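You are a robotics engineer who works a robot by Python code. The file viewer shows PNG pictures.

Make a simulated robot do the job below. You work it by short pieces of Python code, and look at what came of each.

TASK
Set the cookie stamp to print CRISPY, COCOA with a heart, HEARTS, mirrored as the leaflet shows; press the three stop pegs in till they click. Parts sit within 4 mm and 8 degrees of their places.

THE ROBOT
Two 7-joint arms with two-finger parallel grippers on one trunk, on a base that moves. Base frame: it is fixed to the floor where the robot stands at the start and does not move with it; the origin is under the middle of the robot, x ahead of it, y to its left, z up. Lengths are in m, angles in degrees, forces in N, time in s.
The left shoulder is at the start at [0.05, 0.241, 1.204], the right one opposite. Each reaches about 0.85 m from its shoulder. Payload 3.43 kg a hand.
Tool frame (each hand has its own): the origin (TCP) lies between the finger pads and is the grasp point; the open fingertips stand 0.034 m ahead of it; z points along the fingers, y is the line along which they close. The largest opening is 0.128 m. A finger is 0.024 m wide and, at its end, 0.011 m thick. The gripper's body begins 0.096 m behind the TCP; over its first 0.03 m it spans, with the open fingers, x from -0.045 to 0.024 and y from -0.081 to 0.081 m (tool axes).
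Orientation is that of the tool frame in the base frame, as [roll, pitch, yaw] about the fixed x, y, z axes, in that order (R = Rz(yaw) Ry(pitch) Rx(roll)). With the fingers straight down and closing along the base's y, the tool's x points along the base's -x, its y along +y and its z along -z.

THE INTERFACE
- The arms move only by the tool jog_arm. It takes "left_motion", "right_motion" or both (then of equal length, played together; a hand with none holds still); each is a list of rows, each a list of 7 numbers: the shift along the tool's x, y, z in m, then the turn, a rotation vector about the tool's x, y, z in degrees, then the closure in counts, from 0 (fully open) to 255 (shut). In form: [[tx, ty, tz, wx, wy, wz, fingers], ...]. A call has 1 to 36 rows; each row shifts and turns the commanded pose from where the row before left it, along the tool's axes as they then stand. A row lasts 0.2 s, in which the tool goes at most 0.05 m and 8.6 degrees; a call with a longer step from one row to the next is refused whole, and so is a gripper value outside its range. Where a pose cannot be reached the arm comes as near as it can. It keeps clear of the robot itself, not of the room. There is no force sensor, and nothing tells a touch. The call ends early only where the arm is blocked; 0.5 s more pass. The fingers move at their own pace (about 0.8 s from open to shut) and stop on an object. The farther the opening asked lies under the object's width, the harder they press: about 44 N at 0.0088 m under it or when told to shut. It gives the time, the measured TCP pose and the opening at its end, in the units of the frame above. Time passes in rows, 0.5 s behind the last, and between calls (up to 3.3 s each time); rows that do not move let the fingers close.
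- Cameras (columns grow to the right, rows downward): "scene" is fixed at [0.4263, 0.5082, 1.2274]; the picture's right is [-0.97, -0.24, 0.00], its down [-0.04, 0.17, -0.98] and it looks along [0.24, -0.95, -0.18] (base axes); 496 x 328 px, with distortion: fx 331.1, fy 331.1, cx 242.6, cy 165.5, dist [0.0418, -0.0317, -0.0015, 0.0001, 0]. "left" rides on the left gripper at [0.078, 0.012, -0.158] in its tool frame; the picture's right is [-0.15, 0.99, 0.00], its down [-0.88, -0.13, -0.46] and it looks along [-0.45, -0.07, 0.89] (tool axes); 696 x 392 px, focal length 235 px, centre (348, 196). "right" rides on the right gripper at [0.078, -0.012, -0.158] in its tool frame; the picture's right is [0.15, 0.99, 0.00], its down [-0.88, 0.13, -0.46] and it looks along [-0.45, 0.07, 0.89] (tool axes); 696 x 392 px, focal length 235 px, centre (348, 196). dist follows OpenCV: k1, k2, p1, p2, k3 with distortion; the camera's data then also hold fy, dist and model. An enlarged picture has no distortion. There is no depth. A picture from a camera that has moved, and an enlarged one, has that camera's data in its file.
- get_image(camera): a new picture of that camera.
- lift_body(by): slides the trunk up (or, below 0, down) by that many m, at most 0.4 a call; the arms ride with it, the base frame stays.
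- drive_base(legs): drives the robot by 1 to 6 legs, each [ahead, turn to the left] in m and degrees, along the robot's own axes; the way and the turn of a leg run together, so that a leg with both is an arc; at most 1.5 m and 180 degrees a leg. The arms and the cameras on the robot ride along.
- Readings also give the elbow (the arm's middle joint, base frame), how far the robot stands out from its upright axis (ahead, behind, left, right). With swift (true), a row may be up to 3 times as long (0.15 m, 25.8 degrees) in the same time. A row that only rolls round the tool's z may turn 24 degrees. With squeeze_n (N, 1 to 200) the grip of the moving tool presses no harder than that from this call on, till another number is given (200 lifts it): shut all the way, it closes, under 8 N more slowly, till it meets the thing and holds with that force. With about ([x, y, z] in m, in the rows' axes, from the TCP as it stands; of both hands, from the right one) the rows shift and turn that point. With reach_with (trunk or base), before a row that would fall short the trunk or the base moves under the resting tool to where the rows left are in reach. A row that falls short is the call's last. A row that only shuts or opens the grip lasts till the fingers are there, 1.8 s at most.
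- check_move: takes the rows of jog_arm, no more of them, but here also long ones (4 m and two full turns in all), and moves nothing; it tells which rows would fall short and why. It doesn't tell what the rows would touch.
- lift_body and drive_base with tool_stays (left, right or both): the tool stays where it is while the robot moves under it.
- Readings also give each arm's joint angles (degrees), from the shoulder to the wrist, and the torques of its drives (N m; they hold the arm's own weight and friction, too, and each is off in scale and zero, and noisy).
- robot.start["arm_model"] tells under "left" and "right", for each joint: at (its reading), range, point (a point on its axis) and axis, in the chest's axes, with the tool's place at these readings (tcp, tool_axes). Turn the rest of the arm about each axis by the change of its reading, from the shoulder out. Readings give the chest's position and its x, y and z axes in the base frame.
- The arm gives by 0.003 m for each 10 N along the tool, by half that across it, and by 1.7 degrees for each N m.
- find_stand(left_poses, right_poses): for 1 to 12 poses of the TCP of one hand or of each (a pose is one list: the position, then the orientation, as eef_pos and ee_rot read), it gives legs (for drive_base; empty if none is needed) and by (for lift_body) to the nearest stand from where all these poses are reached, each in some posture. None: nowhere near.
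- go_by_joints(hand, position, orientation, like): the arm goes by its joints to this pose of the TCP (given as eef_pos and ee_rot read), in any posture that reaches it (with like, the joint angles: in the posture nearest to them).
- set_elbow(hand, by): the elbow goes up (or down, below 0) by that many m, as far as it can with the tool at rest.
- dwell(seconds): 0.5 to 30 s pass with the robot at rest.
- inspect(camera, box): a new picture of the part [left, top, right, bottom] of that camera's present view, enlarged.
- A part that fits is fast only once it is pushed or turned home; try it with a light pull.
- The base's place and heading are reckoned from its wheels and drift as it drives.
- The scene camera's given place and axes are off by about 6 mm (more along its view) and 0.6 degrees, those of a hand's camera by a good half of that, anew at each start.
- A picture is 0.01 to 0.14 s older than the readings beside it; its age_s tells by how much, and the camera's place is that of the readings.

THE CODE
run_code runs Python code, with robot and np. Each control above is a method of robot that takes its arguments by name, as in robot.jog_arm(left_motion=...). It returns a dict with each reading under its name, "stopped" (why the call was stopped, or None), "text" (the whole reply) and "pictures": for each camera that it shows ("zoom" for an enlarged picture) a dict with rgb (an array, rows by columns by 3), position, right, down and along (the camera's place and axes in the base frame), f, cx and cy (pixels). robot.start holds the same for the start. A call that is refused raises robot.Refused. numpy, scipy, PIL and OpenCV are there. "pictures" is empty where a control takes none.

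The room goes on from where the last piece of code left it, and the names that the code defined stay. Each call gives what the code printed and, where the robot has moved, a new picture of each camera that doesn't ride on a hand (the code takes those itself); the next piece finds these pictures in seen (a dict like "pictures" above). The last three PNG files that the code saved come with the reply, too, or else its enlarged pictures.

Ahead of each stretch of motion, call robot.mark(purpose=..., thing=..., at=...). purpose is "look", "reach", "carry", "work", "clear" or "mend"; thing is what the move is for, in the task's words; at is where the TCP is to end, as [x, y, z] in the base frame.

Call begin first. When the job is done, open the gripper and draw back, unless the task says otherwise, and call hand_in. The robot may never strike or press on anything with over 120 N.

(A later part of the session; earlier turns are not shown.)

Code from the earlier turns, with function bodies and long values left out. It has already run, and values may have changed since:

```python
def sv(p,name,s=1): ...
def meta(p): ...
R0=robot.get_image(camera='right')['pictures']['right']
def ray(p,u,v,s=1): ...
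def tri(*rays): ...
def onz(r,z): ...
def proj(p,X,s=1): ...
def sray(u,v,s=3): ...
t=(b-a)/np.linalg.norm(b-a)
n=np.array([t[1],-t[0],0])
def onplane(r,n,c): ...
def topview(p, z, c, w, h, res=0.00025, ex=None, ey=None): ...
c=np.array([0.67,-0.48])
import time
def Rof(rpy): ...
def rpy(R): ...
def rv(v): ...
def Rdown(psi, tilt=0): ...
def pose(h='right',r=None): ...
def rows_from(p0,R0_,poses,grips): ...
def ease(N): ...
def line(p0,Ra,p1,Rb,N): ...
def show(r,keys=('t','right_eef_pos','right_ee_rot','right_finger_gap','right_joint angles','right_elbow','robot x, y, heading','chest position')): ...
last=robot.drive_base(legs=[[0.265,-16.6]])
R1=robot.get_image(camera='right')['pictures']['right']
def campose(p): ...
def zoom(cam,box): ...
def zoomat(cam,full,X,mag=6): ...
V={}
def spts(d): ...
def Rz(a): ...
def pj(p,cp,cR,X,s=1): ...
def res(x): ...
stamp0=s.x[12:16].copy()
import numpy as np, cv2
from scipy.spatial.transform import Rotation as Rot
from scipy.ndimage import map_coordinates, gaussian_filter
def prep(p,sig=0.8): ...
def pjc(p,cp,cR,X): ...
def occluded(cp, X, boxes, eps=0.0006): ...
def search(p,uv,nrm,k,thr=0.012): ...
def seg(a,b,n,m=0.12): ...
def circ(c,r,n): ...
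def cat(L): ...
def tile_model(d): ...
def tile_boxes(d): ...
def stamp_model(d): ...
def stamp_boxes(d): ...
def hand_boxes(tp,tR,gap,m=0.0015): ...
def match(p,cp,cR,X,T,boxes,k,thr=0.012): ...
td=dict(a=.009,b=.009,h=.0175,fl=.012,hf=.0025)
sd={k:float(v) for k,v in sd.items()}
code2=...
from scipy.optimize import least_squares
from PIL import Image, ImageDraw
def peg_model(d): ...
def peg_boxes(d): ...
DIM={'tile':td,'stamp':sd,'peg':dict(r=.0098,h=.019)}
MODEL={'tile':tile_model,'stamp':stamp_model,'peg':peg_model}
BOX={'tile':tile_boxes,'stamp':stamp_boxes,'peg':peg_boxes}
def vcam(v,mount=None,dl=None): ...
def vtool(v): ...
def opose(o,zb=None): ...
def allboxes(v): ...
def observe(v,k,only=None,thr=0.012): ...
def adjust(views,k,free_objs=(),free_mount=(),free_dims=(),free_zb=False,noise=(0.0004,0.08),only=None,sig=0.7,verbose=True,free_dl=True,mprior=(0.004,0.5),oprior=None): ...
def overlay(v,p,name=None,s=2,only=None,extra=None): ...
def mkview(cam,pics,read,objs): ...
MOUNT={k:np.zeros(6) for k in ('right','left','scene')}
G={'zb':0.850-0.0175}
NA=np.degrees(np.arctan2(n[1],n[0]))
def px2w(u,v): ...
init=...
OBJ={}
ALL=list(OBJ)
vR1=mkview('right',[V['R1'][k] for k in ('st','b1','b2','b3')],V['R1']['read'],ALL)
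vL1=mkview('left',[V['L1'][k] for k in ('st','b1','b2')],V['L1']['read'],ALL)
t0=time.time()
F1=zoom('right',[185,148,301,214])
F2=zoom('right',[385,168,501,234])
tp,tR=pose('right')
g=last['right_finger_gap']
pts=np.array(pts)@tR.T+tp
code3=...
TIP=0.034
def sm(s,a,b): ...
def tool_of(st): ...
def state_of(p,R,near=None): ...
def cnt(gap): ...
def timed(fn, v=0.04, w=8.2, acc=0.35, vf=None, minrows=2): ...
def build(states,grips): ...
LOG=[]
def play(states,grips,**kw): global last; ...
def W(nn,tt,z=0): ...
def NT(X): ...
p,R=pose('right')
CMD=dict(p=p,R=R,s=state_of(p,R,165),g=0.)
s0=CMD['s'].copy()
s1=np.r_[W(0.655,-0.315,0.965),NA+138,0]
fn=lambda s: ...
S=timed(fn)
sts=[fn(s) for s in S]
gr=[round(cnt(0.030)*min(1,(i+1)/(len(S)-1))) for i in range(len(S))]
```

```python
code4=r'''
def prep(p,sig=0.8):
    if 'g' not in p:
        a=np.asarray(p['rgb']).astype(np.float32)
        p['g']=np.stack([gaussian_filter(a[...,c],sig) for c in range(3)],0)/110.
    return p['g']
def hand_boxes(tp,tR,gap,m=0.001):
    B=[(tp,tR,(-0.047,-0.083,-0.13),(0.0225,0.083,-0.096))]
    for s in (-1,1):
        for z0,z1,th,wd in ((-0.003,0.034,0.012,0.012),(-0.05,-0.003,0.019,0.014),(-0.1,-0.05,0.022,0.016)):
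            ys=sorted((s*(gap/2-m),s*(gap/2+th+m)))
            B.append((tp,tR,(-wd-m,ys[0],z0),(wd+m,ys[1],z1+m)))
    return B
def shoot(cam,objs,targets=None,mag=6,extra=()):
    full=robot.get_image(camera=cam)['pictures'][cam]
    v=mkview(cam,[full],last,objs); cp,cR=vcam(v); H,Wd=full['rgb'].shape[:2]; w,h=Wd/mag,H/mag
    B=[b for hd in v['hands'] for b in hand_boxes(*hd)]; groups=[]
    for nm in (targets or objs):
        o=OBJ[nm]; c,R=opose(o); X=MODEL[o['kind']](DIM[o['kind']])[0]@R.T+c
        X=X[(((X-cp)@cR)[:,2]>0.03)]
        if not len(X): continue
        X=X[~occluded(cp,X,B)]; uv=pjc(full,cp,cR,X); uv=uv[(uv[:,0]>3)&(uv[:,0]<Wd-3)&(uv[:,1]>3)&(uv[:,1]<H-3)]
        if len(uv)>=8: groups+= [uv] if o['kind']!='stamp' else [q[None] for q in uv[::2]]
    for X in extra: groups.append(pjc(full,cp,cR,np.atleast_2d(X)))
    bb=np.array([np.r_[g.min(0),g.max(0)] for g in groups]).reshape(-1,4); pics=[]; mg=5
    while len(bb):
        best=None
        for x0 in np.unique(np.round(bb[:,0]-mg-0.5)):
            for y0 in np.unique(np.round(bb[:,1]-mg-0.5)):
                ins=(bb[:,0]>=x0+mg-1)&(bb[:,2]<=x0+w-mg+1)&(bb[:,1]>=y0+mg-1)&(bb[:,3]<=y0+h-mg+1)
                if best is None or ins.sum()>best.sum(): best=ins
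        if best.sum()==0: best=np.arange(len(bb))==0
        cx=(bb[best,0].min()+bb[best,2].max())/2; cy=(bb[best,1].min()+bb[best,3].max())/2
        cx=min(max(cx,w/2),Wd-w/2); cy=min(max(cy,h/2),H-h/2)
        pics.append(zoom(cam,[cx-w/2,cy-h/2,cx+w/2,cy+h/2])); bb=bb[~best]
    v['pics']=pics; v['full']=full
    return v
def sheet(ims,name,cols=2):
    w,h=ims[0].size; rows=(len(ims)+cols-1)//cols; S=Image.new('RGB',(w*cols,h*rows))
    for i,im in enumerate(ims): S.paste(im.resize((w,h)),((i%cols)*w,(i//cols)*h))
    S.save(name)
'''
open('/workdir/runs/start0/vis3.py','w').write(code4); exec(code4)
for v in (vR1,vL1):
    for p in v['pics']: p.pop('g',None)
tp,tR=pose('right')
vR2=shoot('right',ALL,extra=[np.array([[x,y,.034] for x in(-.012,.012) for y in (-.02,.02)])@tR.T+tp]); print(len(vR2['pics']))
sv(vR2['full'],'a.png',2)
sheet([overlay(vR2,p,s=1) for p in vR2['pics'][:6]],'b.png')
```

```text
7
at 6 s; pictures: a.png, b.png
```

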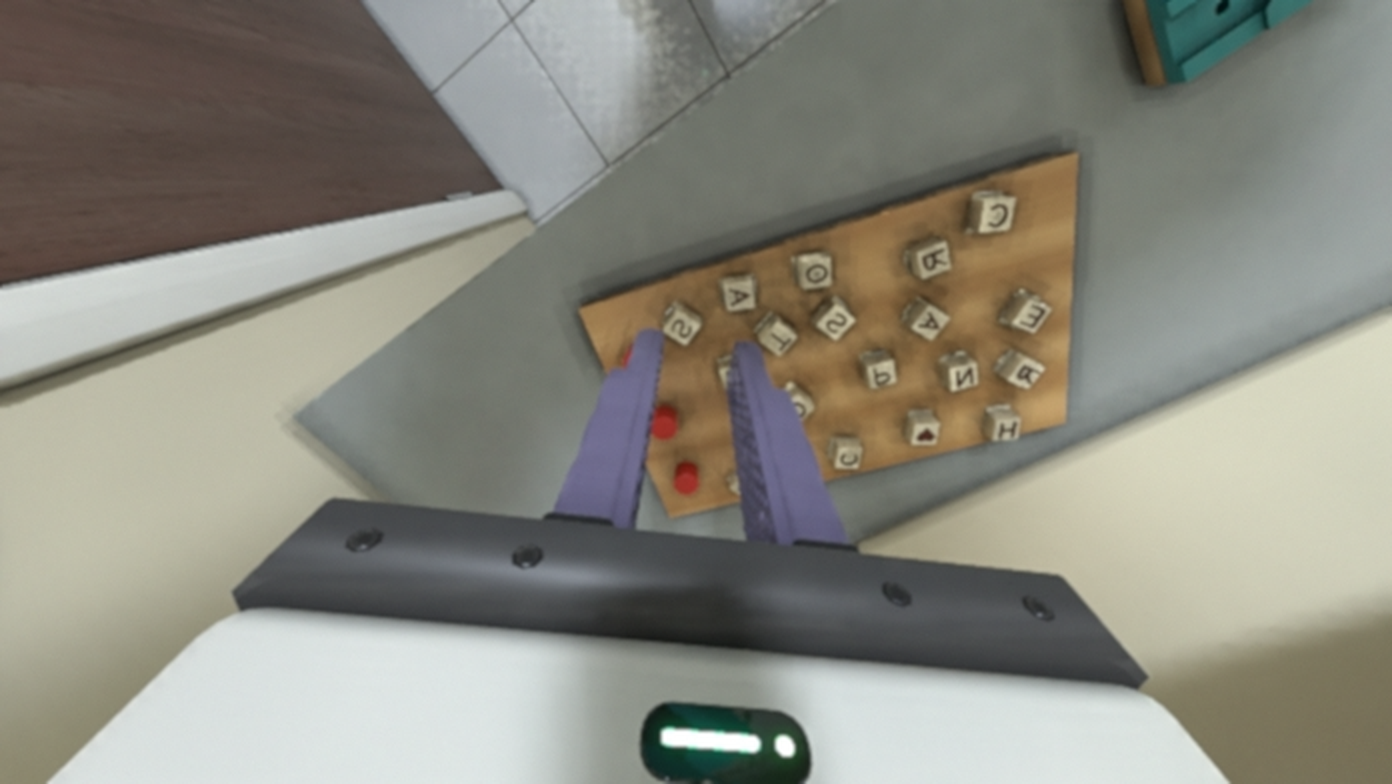

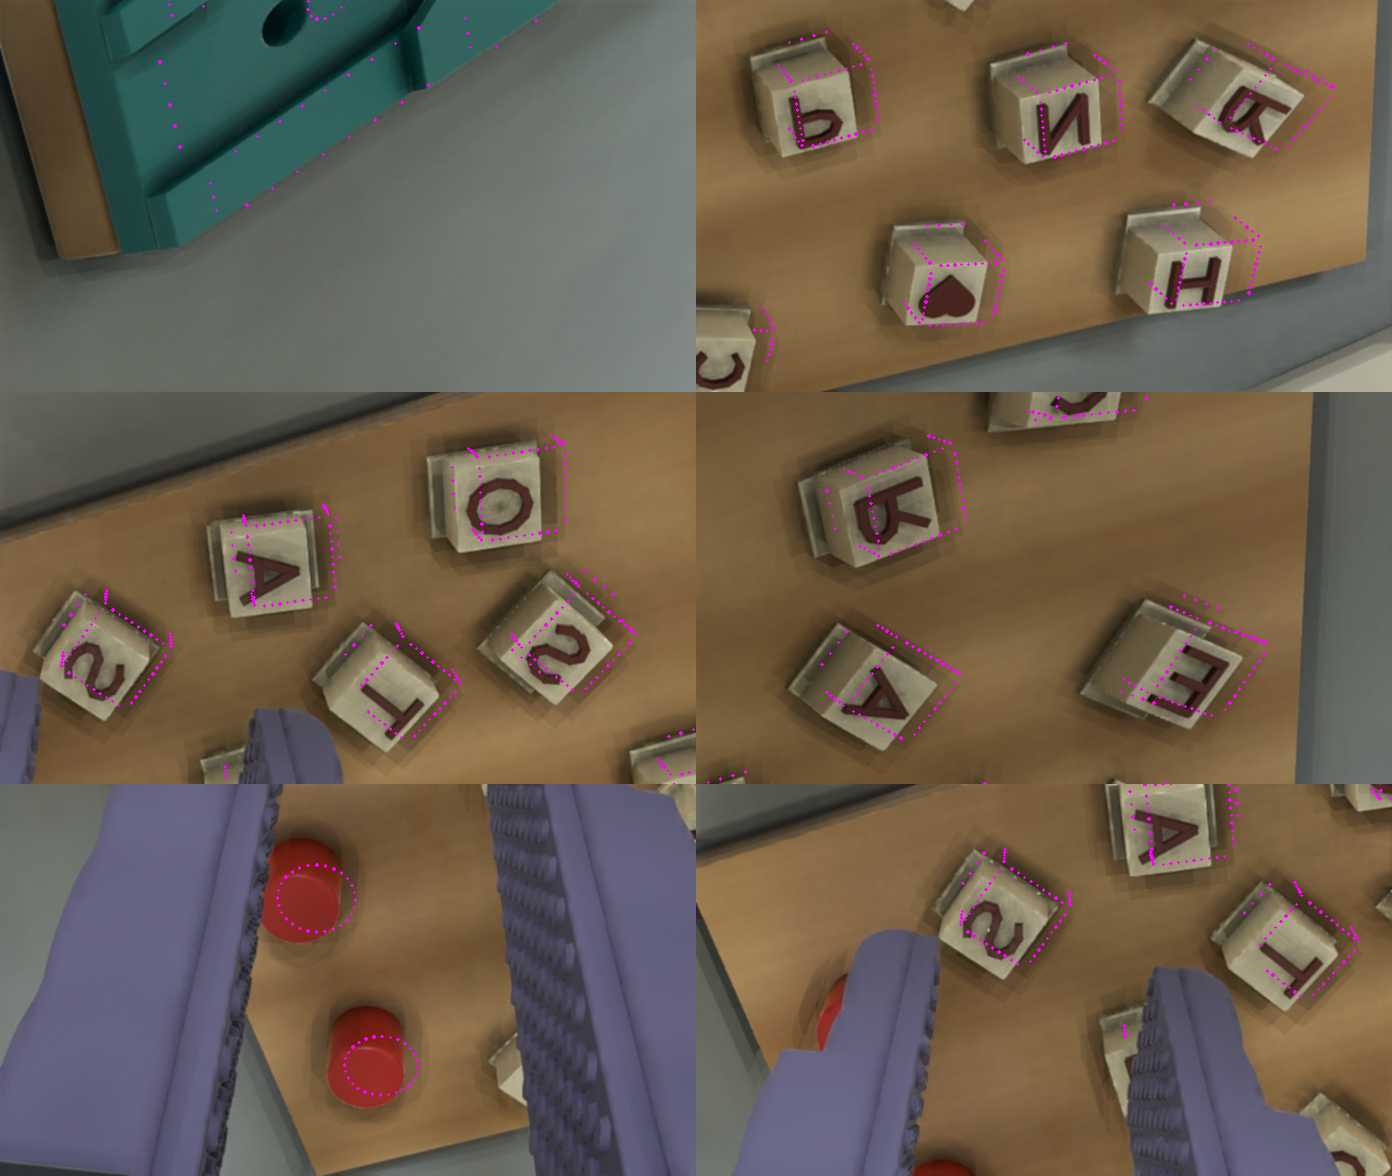

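```python
code5=r'''
COARSE=[0]
def grads(p):
    if 'gx' not in p:
        g=np.stack([gaussian_filter(c,1.0) for c in prep(p)],0); p['gx']=np.gradient(g,axis=2).astype(np.float32); p['gy']=np.gradient(g,axis=1).astype(np.float32)
    return p['gx'],p['gy']
def bestshift(p,uv,nrm,K):
    gx,gy=grads(p); H,W_=gx.shape[1:]
    sh=np.stack(np.meshgrid(np.arange(-K,K+1,1.5),np.arange(-K,K+1,1.5)),-1).reshape(-1,2)
    U=np.clip(np.round(uv[None,:,0]+sh[:,:1]).astype(int),0,W_-1); V_=np.clip(np.round(uv[None,:,1]+sh[:,1:]).astype(int),0,H-1)
    d=gx[:,V_,U]*nrm[:,0]+gy[:,V_,U]*nrm[:,1]; e=-gx[:,V_,U]*nrm[:,1]+gy[:,V_,U]*nrm[:,0]
    m=np.sqrt((d*d).mean(0))-np.sqrt((e*e).mean(0))
    sc=np.clip(m,-0.01,0.025).mean(1)
    return sh[sc.argmax()]
def match(p,cp,cR,X,T,boxes,k,thr=0.012):
    H,W_=p['rgb'].shape[:2]
    uv=pjc(p,cp,cR,X); tg=pjc(p,cp,cR,X+T*1e-4)-uv; ln=np.linalg.norm(tg,axis=1); tg/=ln[:,None]+1e-12
    nrm=np.stack([-tg[:,1],tg[:,0]],1)
    ok=(uv[:,0]>k+3)&(uv[:,0]<W_-k-4)&(uv[:,1]>k+3)&(uv[:,1]<H-k-4)&(ln>0.25*ln.max())&(((X-cp)@cR)[:,2]>0.02)
    idx=np.where(ok)[0]
    if len(idx): idx=idx[~occluded(cp,X[idx],boxes)]
    if len(idx)<(20 if COARSE[0] else 1): return idx[:0],np.zeros((0,2)),np.zeros((0,2))
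    u=uv[idx]
    if COARSE[0]: u=u+bestshift(p,u,nrm[idx],COARSE[0])
    off,good,st=search(p,u,nrm[idx],3 if COARSE[0] else k,thr)
    return idx[good],(u+off[:,None]*nrm[idx])[good],nrm[idx][good]
def coarse(views,K,**kw):
    COARSE[0]=K
    try: return adjust(views,min(K,12),**kw)
    finally: COARSE[0]=0
'''
open('/workdir/runs/start0/vis4.py','w').write(code5); exec(code5)
for k in (8,4,3): adjust([vR1],k,free_objs=[o for o in ALL if o not in('H',)],free_dl=False)
TL=[o for o in ALL if o!='st0']
kw=dict(free_objs=TL,free_mount=['right'],free_zb=True,only=TL)
coarse([vR1,vR2],36,**kw); coarse([vR1,vR2],16,**kw)
fd=[('tile','a'),('tile','b'),('tile','h'),('tile','fl'),('peg','r'),('peg','h')]
for k in (5,3,2): cv=adjust([vR1,vR2],k,free_dims=fd,**kw)
print(MOUNT['right'],cv[('m','right')],G,cv[('zb',)],DIM['tile'],DIM['peg'],vR1['dl'],vR2['dl'])
sheet([overlay(vR2,p,s=1) for p in vR2['pics'][:6]],'b.png')
```

```text
k 8 n 1209 med|r| 0.355 inl 0.79
k 4 n 1224 med|r| 0.304 inl 0.87
k 3 n 1214 med|r| 0.301 inl 0.88
k 12 n 1704 med|r| 0.296 inl 0.84
k 12 n 1859 med|r| 0.291 inl 0.85
k 5 n 1965 med|r| 0.248 inl 0.89
k 3 n 1961 med|r| 0.233 inl 0.91
k 2 n 1939 med|r| 0.229 inl 0.94
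[-0.001  -0.0047 -0.0024  0.2159 -0.1976  0.1368] [0.0017 0.0023 0.0036 0.1364 0.2291 0.3984] {'zb': 0.8352299360094338} [0.0048] {'a': 0.0089732319734121, 'b': 0.008972491293477505, 'h': 0.016960620764918895, 'fl': 0.012041704039562085, 'hf': 0.0025} {'r': 0.010194606540402336, 'h': 0.018695319898772232} [-0.     -0.0001 -0.     -0.0134 -0.0183  0.0572] [ 0.      0.0001  0.      0.0204  0.0058 -0.0622]
at 6 s; pictures: b.png
```

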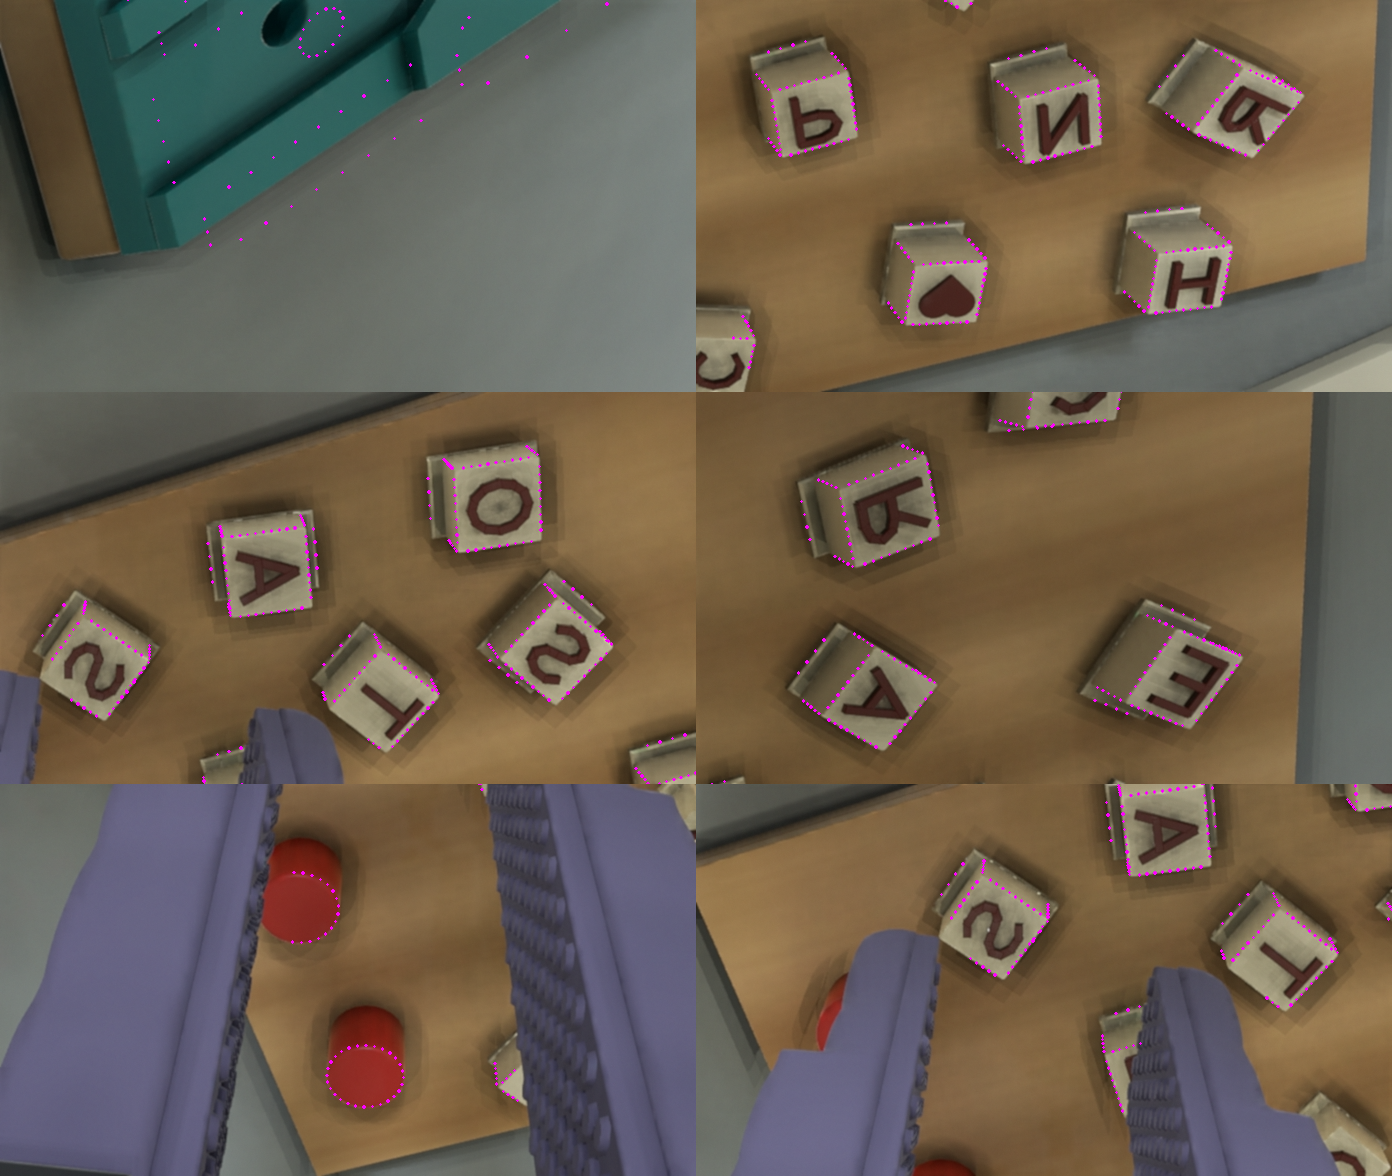

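```python
Fz=zoom('right',[318,152,386,190]); V['R2F']=Fz; print(meta(Fz)); sv(Fz,'a.png',2)
def crop(p,u,v_,w=60,s=8):
    im=Image.fromarray(np.asarray(p['rgb']).astype(np.uint8)).crop((u-w//2,v_-w//2,u+w//2,v_+w//2)).resize((w*s,w*s),Image.BICUBIC); return im
sheet([crop(F1,530,60,40,10),crop(F1,530,210,40,10),crop(F2,230,60,40,10),crop(F2,190,195,40,10)],'b.png')
```

```text
{'position': [0.4894, -0.4315, 1.1563], 'right': [0.7659, 0.6429, -0.0038], 'down': [0.5739, -0.681, 0.4548], 'along': [0.2899, -0.3505, -0.8905], 'f': 2408.4, 'cx': 307.1, 'cy': 451.9, 'age_s': 0.03}
at 6 s; pictures: a.png, b.png
```

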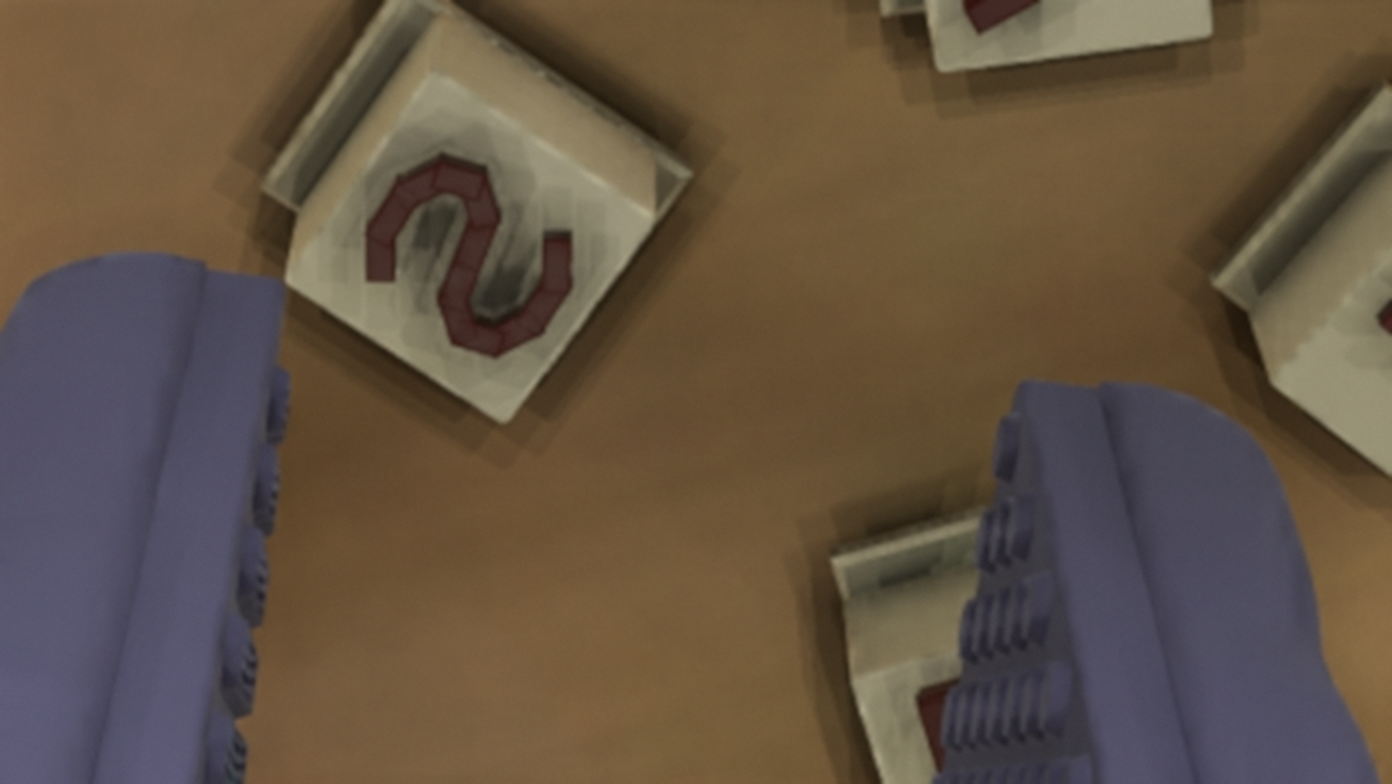

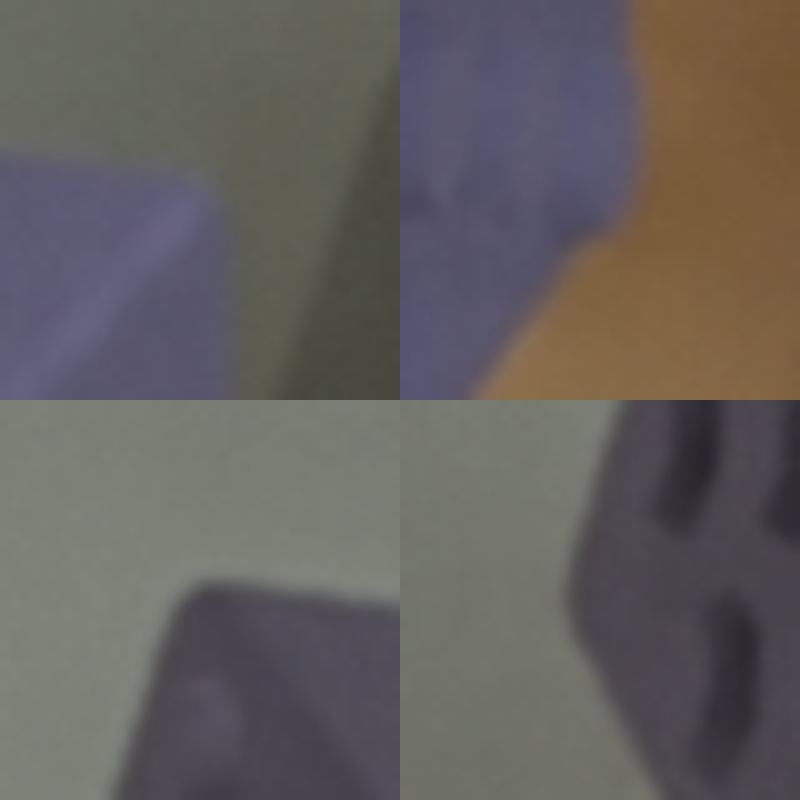

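```python
def cam_in_tool(v):
    cp,cR=vcam(v,dl=np.zeros(6)); return v['tR'].T@(cp-v['tp']),v['tR'].T@cR
for v in (vR1,vR2): print(cam_in_tool(v)[0], v['tR'].T@(v['cp']-v['tp']), np.degrees(Rot.from_matrix(v['tR'].T@v['cR']).as_rotvec()))
FOBS=[(F1,(531.7,57.5),1,-1,.128,.4),(F2,(228,57.3),1,1,.128,.4),(F2,(186,194.5),-1,1,.128,.7),(F1,(532.3,209),-1,-1,.128,2),(Fz,(142.8,139.3),1,-1,.0296,.7),(Fz,(509.3,190.3),1,1,.0296,.7)]
c0,C0=cam_in_tool(vR2)
def fres(x):
    out=[]
    for p,uv,sx,sy,g,sg in FOBS:
        X=np.array([[sx*x[3],sy*(g/2+x[4]),0.034]]); out.append((pjc(p,x[:3],rv(x[5:8])@C0,X)[0]-uv)/sg)
    return np.r_[np.concatenate(out),x[5:8]/0.15]
s=least_squares(fres,np.r_[c0,.0115,.001,0,0,0],x_scale=[1e-3]*5+[.1]*3); print(s.x,s.fun, np.sqrt(np.diag(np.linalg.inv(s.jac.T@s.jac))))
def face(v,nm,res=0.00006,half=0.011,dz=0.0012):
    o=OBJ[nm]; c_,R=opose(o); cp,cR=vcam(v); u=np.arange(-half,half,res)+res/2; xx,yy=np.meshgrid(u,-u)
    X=np.stack([xx,yy,0*xx+DIM['tile']['h']+dz],-1).reshape(-1,3)@R.T+c_
    best=None
    for p in v['pics']:
        uv=pjc(p,cp,cR,X); H,W_=p['rgb'].shape[:2]; f=((uv[:,0]>0)&(uv[:,0]<W_-1)&(uv[:,1]>0)&(uv[:,1]<H-1)).mean()
        if best is None or f>best[0]: best=(f,p,uv)
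    uv=best[2].reshape(*xx.shape,2).astype(np.float32)
    return Image.fromarray(cv2.remap(np.asarray(best[1]['rgb']).astype(np.uint8),uv[...,0],uv[...,1],cv2.INTER_CUBIC))
TN=[k for k in OBJ if OBJ[k]['kind']=='tile']
sheet([face(vR1 if k in('L','O1','C2','I','Y') else vR2,k,res=0.00008) for k in TN],'a.png',cols=5); print(TN)
```

```text
[ 0.081  -0.0133 -0.1579] [ 0.0759 -0.0115 -0.1578] [-22.2991 -19.2325  79.975 ]
[ 0.0806 -0.0138 -0.1578] [ 0.0755 -0.0121 -0.1578] [-22.4676 -19.389   79.7243]
[ 0.0815 -0.0117 -0.1576  0.0116  0.0008 -0.1951  0.0119  0.2878] [ 0.3124  0.2841  0.4119  1.0753 -0.5104  0.387  -0.1819 -1.4408 -0.3681  0.5463 -0.052  -1.8482 -1.3006  0.0792  1.9184] [0.0005 0.0004 0.0003 0.0001 0.0001 0.1025 0.1472 0.0479]
['R1', 'HT', 'C1', 'I', 'Y', 'N', 'E', 'P', 'O1', 'C2', 'A1', 'S1', 'R2', 'C3', 'L', 'T', 'O2', 'A2', 'S2', 'H']
at 6 s; pictures: a.png
```

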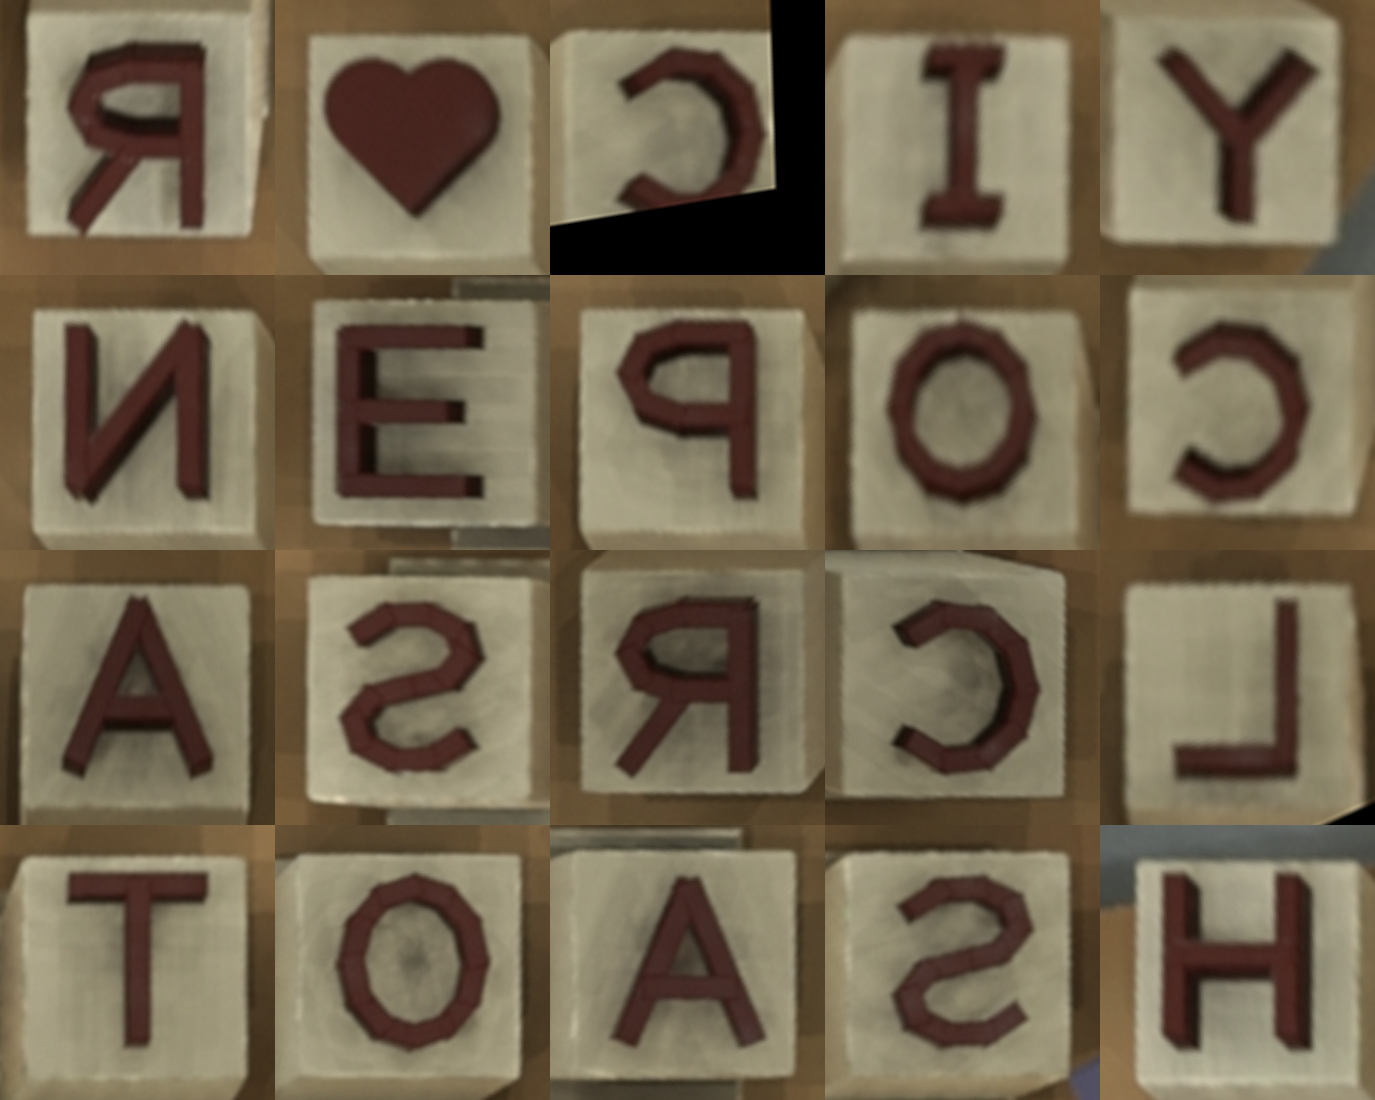

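```python
OBJ['E']['q'][3]+=180
# nominal mount: reported camera in the tool frame, from the two resting readings
Ms=[(pose('right',rr)[1].T@(campose(P)[0]-pose('right',rr)[0]),pose('right',rr)[1].T@campose(P)[1]) for P,rr in [(R0,robot.start),(R1,V['R1']['read'])]]
NOMP=np.mean([m[0] for m in Ms],0); NOMR=Rot.from_matrix([m[1] for m in Ms]).mean().as_matrix()
def tool_from_cam(cp,cR):
    tR=cR@NOMR.T; return cp-tR@NOMP,tR
_mk=mkview
def mkview(cam,pics,read,objs):
    v=_mk(cam,pics,read,objs)
    if cam=='right':
        v['tp'],v['tR']=tool_from_cam(v['cp'],v['cR']); v['hands'][0]=(v['tp'],v['tR'],read['right_finger_gap'])
    return v
for v in (vR1,vR2):
    a=tool_from_cam(v['cp'],v['cR']); print((a[0]-v['tp'])*1000,np.degrees(Rot.from_matrix(a[1]@v['tR'].T).as_rotvec())); v['tp'],v['tR']=a; v['hands'][0]=(*a,v['hands'][0][2])
def fres2(x):
    cp=NOMP+NOMR@x[:3]; cR=NOMR@rv(x[3:6]); out=[]
    for p,uv,sx,sy,g,sg in FOBS: out.append((pjc(p,cp,cR,np.array([[sx*x[6],sy*(g/2+x[7]),0.034]]))[0]-uv)/(1.5*sg))
    return np.r_[np.concatenate(out),x[:3]/0.004,x[3:6]/0.5]
s=least_squares(fres2,np.r_[MOUNT['right'],.0116,.0008],x_scale=[1e-3]*3+[.1]*3+[1e-3]*2); Cv=np.linalg.inv(s.jac.T@s.jac)[:6,:6]
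Cv=Cv+np.diag([.0003**2]*3+[.03**2]*3)
MPRIOR={'right':(s.x[:6].copy(),np.linalg.inv(Cv))}; print(s.x,np.sqrt(np.diag(Cv)))
src=open('/workdir/runs/start0/vis2.py').read()
a=src.index('def adjust'); b=src.index('def overlay')
adj=src[a:b].replace("        x=x-np.linalg.solve(A,b)*sc\n","""        for cm in free_mount:
            if cm in MPRIOR:
                sl=pos[('m',cm)]; I_=MPRIOR[cm][1]*np.outer(sc[sl],sc[sl]); A[sl,sl]+=I_; b[sl]+=I_@((x[sl]-MPRIOR[cm][0])/sc[sl])
        x=x-np.linalg.solve(A,b)*sc
""").replace("(2.5 if key[1]=='scene' else 1)","(2.5 if key[1]=='scene' or key[1] in MPRIOR else 1)")
exec(adj)
for k in (3,2): cv=adjust([vR1,vR2],k,free_dims=fd,**kw)
print(MOUNT['right'],cv[('m','right')],G,cv[('zb',)],DIM['tile'],DIM['peg'],vR1['dl'],vR2['dl'])
coarse([vR1],40,free_objs=['st0'],only=['st0'],free_dl=False)
for k in (6,3,2): adjust([vR1],k,free_objs=['st0'],only=['st0'],free_dl=False)
print(OBJ['st0'])
sdims=[('stamp',k) for k in list(DIM['stamp'])]
coarse([vR1,vR2],16,free_objs=['st0'],only=['st0'],free_dl=False)
for k in (5,3,2): cv=adjust([vR1,vR2],k,free_objs=ALL,free_mount=['right'],free_zb=True,free_dims=fd+[('stamp',k) for k in ('P','g','w','Ll','Lt','W','Lh','rh')])
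print(MOUNT['right'],cv[('m','right')],G,cv[('zb',)],DIM,vR1['dl'],vR2['dl'],OBJ['st0'],cv[('o','st0')])
sheet([overlay(vR2,vR2['pics'][0],s=1),overlay(vR1,vR1['pics'][0],s=1)],'b.png')
```

```text
[-0.1491  0.061  -0.166 ] [-0.0149  0.0098 -0.0273]
[ 0.1584 -0.8481  0.1096] [-0.2146 -0.0815  0.1879]
[ 0.0002 -0.0042 -0.0021  0.2616  0.0057  0.3271  0.0116  0.0008] [0.0009 0.0015 0.0005 0.4185 0.2207 0.071 ]
k 3 n 1968 med|r| 0.236 inl 0.91
k 2 n 1949 med|r| 0.23 inl 0.93
[ 0.001  -0.0047 -0.0023  0.1433 -0.2384  0.2902] [0.0005 0.0006 0.0005 0.1271 0.1155 0.0584] {'zb': 0.832594410374276} [0.0018] {'a': 0.009046784166728128, 'b': 0.009044429831321605, 'h': 0.017058741590718095, 'fl': 0.012137102550532273, 'hf': 0.0025} {'r': 0.01027356699536214, 'h': 0.018811989283805026} [ 0.0001 -0.0003  0.0001 -0.0536 -0.0324  0.0511] [-0.0001  0.0003 -0.0001  0.0425  0.0172 -0.0643]
k 12 n 292 med|r| 0.298 inl 0.92
k 6 n 317 med|r| 0.282 inl 0.93
k 3 n 317 med|r| 0.259 inl 0.93
k 2 n 317 med|r| 0.252 inl 0.93
{'kind': 'stamp', 'q': array([  0.6464,  -0.0775,   0.848 , -13.1016])}
k 12 n 351 med|r| 0.367 inl 0.86
k 5 n 2304 med|r| 0.23 inl 0.89
k 3 n 2308 med|r| 0.222 inl 0.92
k 2 n 2281 med|r| 0.221 inl 0.94
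[ 0.001  -0.0047 -0.0023  0.1515 -0.2325  0.2923] [0.0005 0.0005 0.0005 0.1196 0.1125 0.0582] {'zb': 0.8322711468169623} [0.0017] {'tile': {'a': 0.00905542606679023, 'b': 0.009052853133952427, 'h': 0.017076478811536618, 'fl': 0.012147136461118983, 'hf': 0.0025}, 'stamp': {'P': 0.032711261872655564, 'g': 0.009481440657506147, 'w': 0.012487337325448496, 'Ll': 0.10696066820439624, 'cx': 0.0037621158071120347, 'cw': 0.0028340708773187907, 'Lt': 0.14468597692970248, 'e': 0.00999900777810229, 'W': 0.055348840752296354, 'ht': 0.006148206145288451, 'hw': 0.003952690294300118, 'Lh': 0.1193232844595642, 'rh': 0.00340888255180609}, 'peg': {'r': 0.010279072349206993, 'h': 0.01891615299898182}} [ 0.     -0.0003  0.0002 -0.0539 -0.0388  0.0527] [-0.      0.0003 -0.0002  0.0485  0.0207 -0.0673] {'kind': 'stamp', 'q': array([  0.6467,  -0.0772,   0.8474, -13.1054])} [0.0015 0.002  0.0021 0.1117]
at 6 s; pictures: b.png
```

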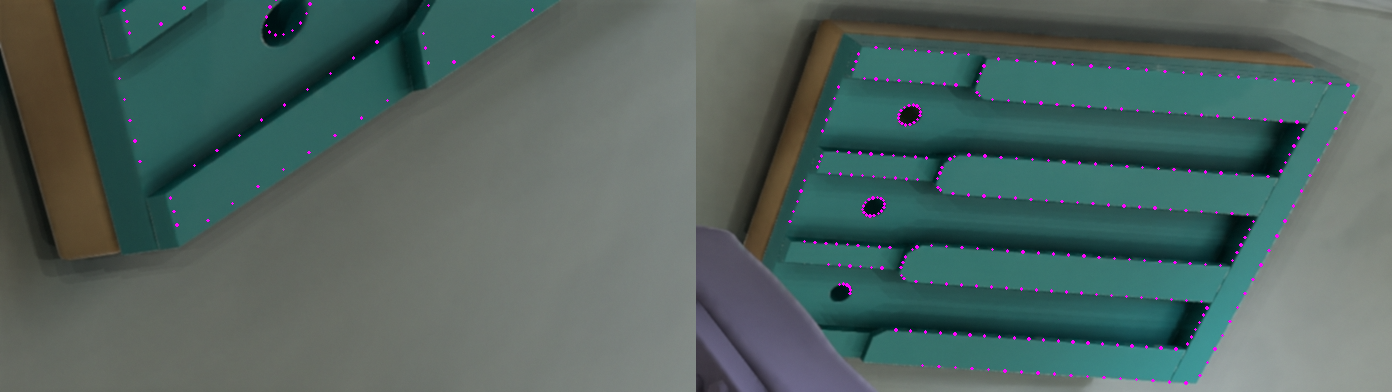

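```python
def hx(psi): return np.array([np.cos(np.radians(psi)),np.sin(np.radians(psi)),0])
def go(fn,grip,purpose,thing,check=True,hold=0,v=0.04,vf=None,acc=0.35,**kw):
    S=timed(fn,v=v,vf=vf,acc=acc); sts=[fn(s) for s in S]; gr=[float(grip(s)) if callable(grip) else float(grip) for s in S]
    sts+= [sts[-1]]*hold; gr+=[gr[-1]]*hold
    if check:
        rows=build(sts,gr)[:36]; tx=robot.check_move(right_motion=rows)['text']
        if 'every row is in reach' not in tx: print(tx); return None
    robot.mark(purpose=purpose,thing=thing,at=tool_of(sts[-1])[0].tolist())
    return play(sts,gr,**kw)
o=OBJ['S2']; c_,R=opose(o); psi=o['q'][3]+180; psi+=360*round((CMD['s'][3]-psi)/360)
s0=CMD['s'].copy(); s1=np.r_[c_-hx(psi)*0.0045+[0,0,0.017+0.018],psi,0]; print(s1,NT(s1))
def fn(s):
    r=s0+(s1-s0)*sm(s,-0.6,0.9)/1; r=s0+(s1-s0)*((sm(s,-0.6,0.85)-sm(0,-0.6,0.85))/(1-sm(0,-0.6,0.85))); r[2]=s0[2]+(s1[2]-s0[2])*s; return r
go(fn,cnt(0.027),'reach','letter tile S')
tp,tR=pose('right')
vR3=shoot('right',ALL); print(len(vR3['pics']),(vR3['tp']-tp)*1000,np.degrees(Rot.from_matrix(vR3['tR']@tR.T).as_rotvec()))
sv(vR3['full'],'a.png',2)
sheet([overlay(vR3,p,s=1) for p in vR3['pics'][:6]],'b.png')
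```

```text
[ 0.5463 -0.5202  0.8673 94.4747  0.    ] [ 0.6725 -0.3419  0.8673]
rows 7 stopped None tip err mm [ 0.5 -0.8  1. ] psi,tilt,roll err [-0.07 -0.1 ] 0.1 gap 0.0274 q [-48.3, 123.9, 21.1, 106.8, -74.9, 54.2, -78.7] chest [0.2557, -0.0391, 1.2038] t 8.2
13 [ 1.1348  1.3023 -0.0353] [-0.1283  0.0472 -0.0002]
at 8 s; pictures: scene, a.png, b.png
```

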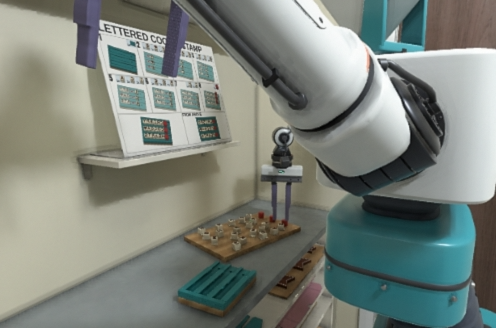

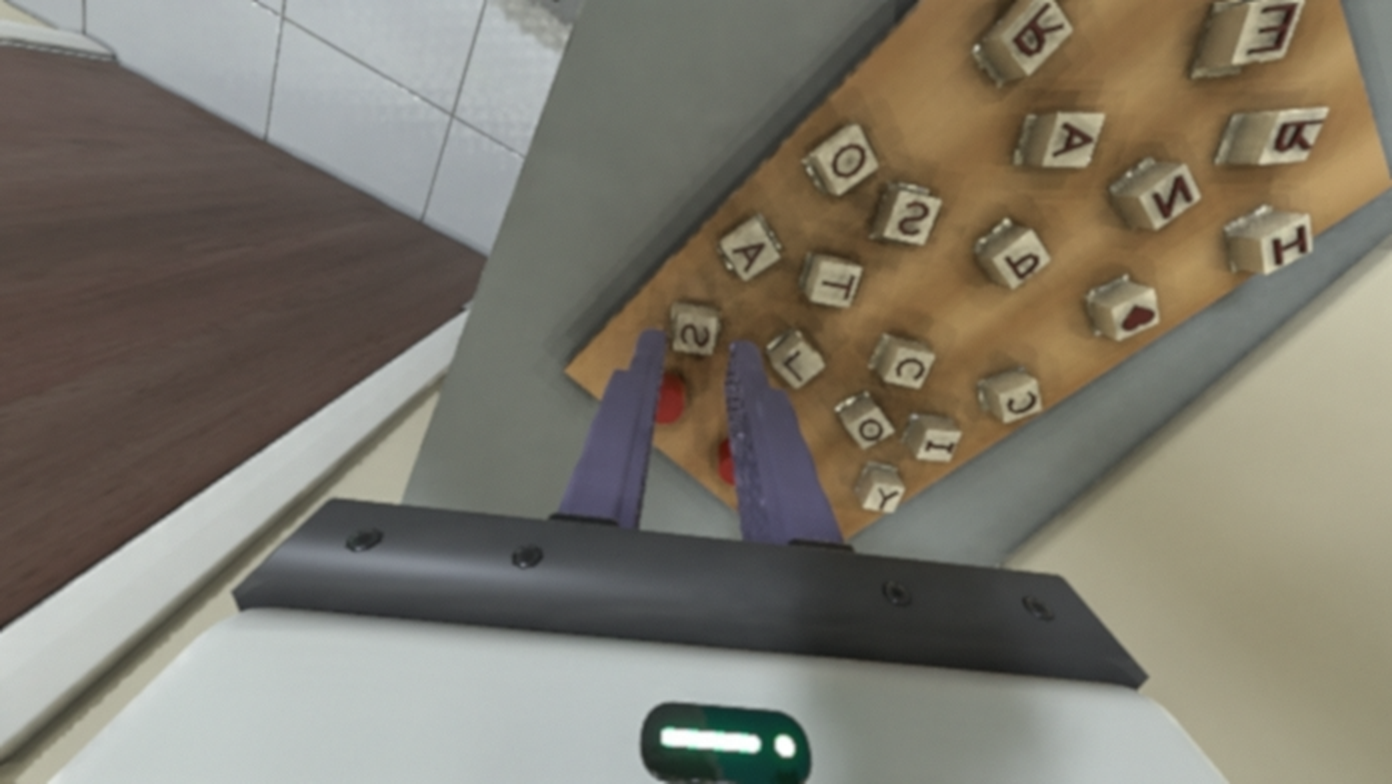

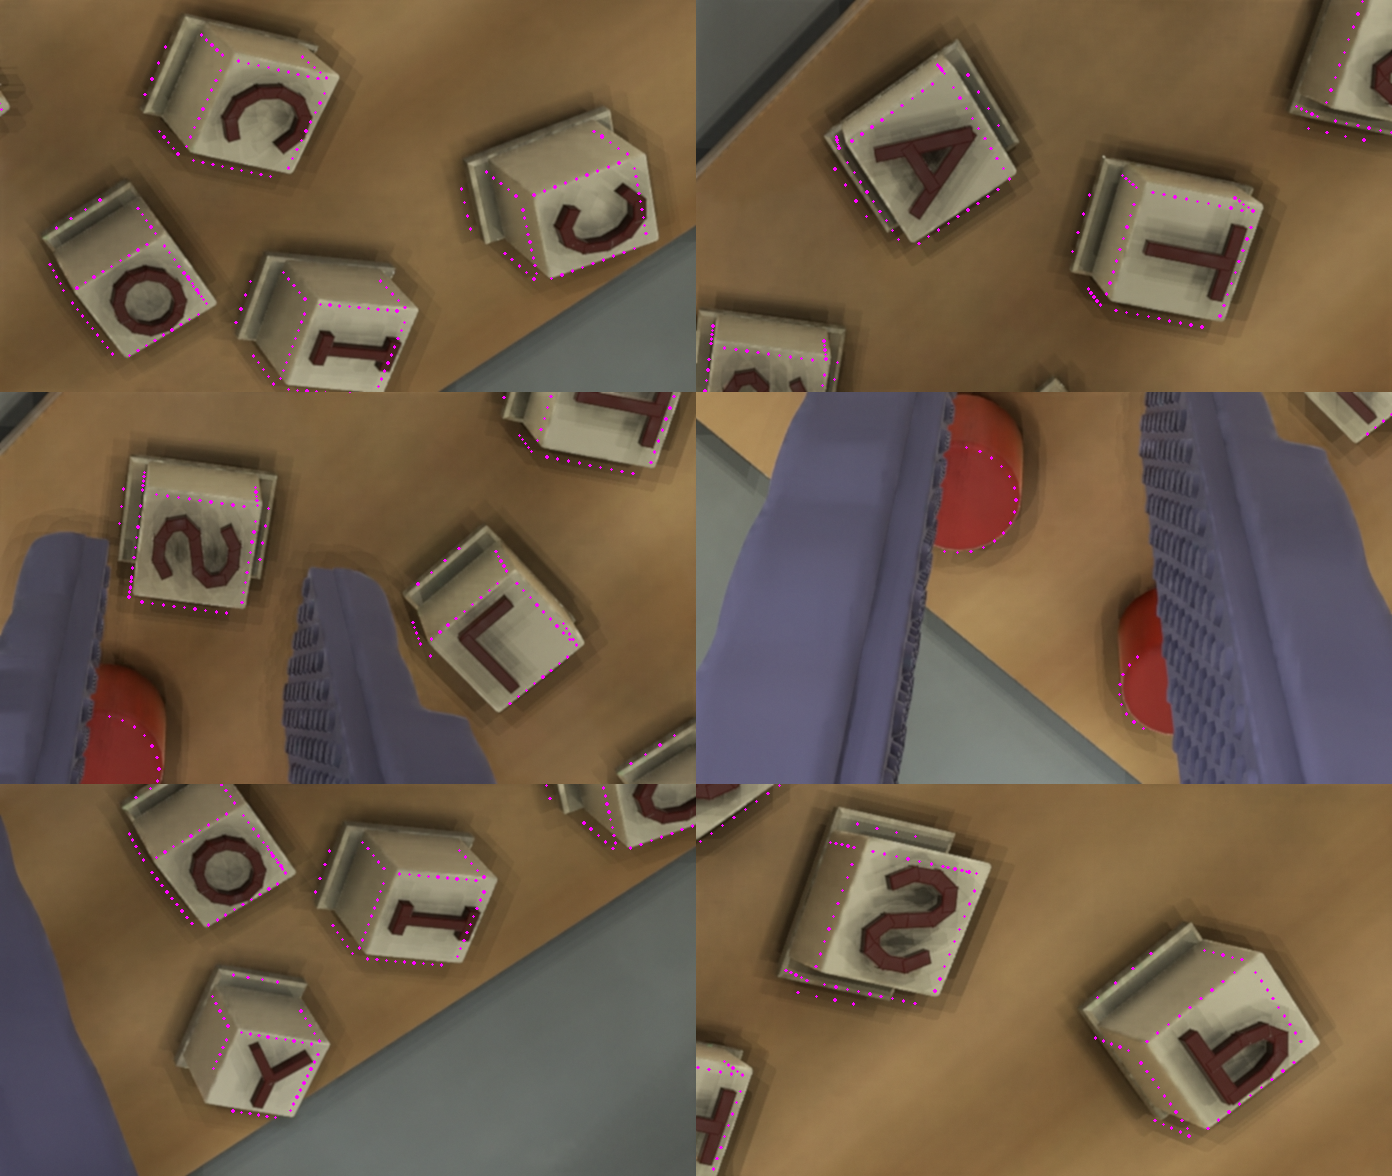

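```python
DIM['tile'].update(a=.009,b=.009,fl=.01205)
fd=[('tile','h'),('tile','fl'),('peg','r'),('peg','h')]
kw=dict(free_objs=TL,free_mount=['right'],free_zb=True,only=TL,noise=(0.001,0.15))
VW=[vR1,vR2,vR3]
coarse(VW,20,**kw)
for k in (5,3,2): cv=adjust(VW,k,free_dims=fd,**kw)
print(MOUNT['right'],cv[('m','right')],G,cv[('zb',)],DIM['tile'],DIM['peg'])
def vdiff(v):
    tp,tR=pose('right',v['read']); a,b=vtool(v)
    return 'vs cam',np.round(v['dl']*[1e3,1e3,1e3,1,1,1],2),'vs tcp',np.round(np.r_[(a-tp)*1000,np.degrees(Rot.from_matrix(b@tR.T).as_rotvec())],2)
for v in VW: print(*vdiff(v))
sheet([overlay(vR3,p,s=1) for p in vR3['pics'][:6]],'b.png')
print(robot.check_move(right_motion=[[0,0,0,0,0,0,CMD['g']]]).keys())
```

```text
k 12 n 2841 med|r| 0.283 inl 0.89
k 5 n 2982 med|r| 0.257 inl 0.87
k 3 n 2982 med|r| 0.25 inl 0.9
k 2 n 2948 med|r| 0.243 inl 0.92
[ 0.0007 -0.0046 -0.0021  0.1391 -0.1272  0.2968] [0.0005 0.0005 0.0005 0.1159 0.1061 0.0579] {'zb': 0.8347043097833111} [0.0009] {'a': 0.009, 'b': 0.009, 'h': 0.01688843518471002, 'fl': 0.01205624565475837, 'hf': 0.0025} {'r': 0.010231684891350526, 'h': 0.01874059133560183}
vs cam [ 0.46 -0.19  0.01 -0.07 -0.08  0.09] vs tcp [ 0.31 -0.13 -0.15 -0.08 -0.07  0.06]
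vs cam [-0.1   0.94  0.17  0.04  0.02 -0.06] vs tcp [ 0.06  0.09  0.28 -0.18 -0.06  0.13]
vs cam [-0.37 -0.75 -0.18  0.04  0.03 -0.02] vs tcp [ 0.77  0.55 -0.22 -0.09  0.08 -0.02]
dict_keys(['stopped', 'text', 'every row is in reach', 'pictures'])
at 8 s; pictures: scene, b.png
```

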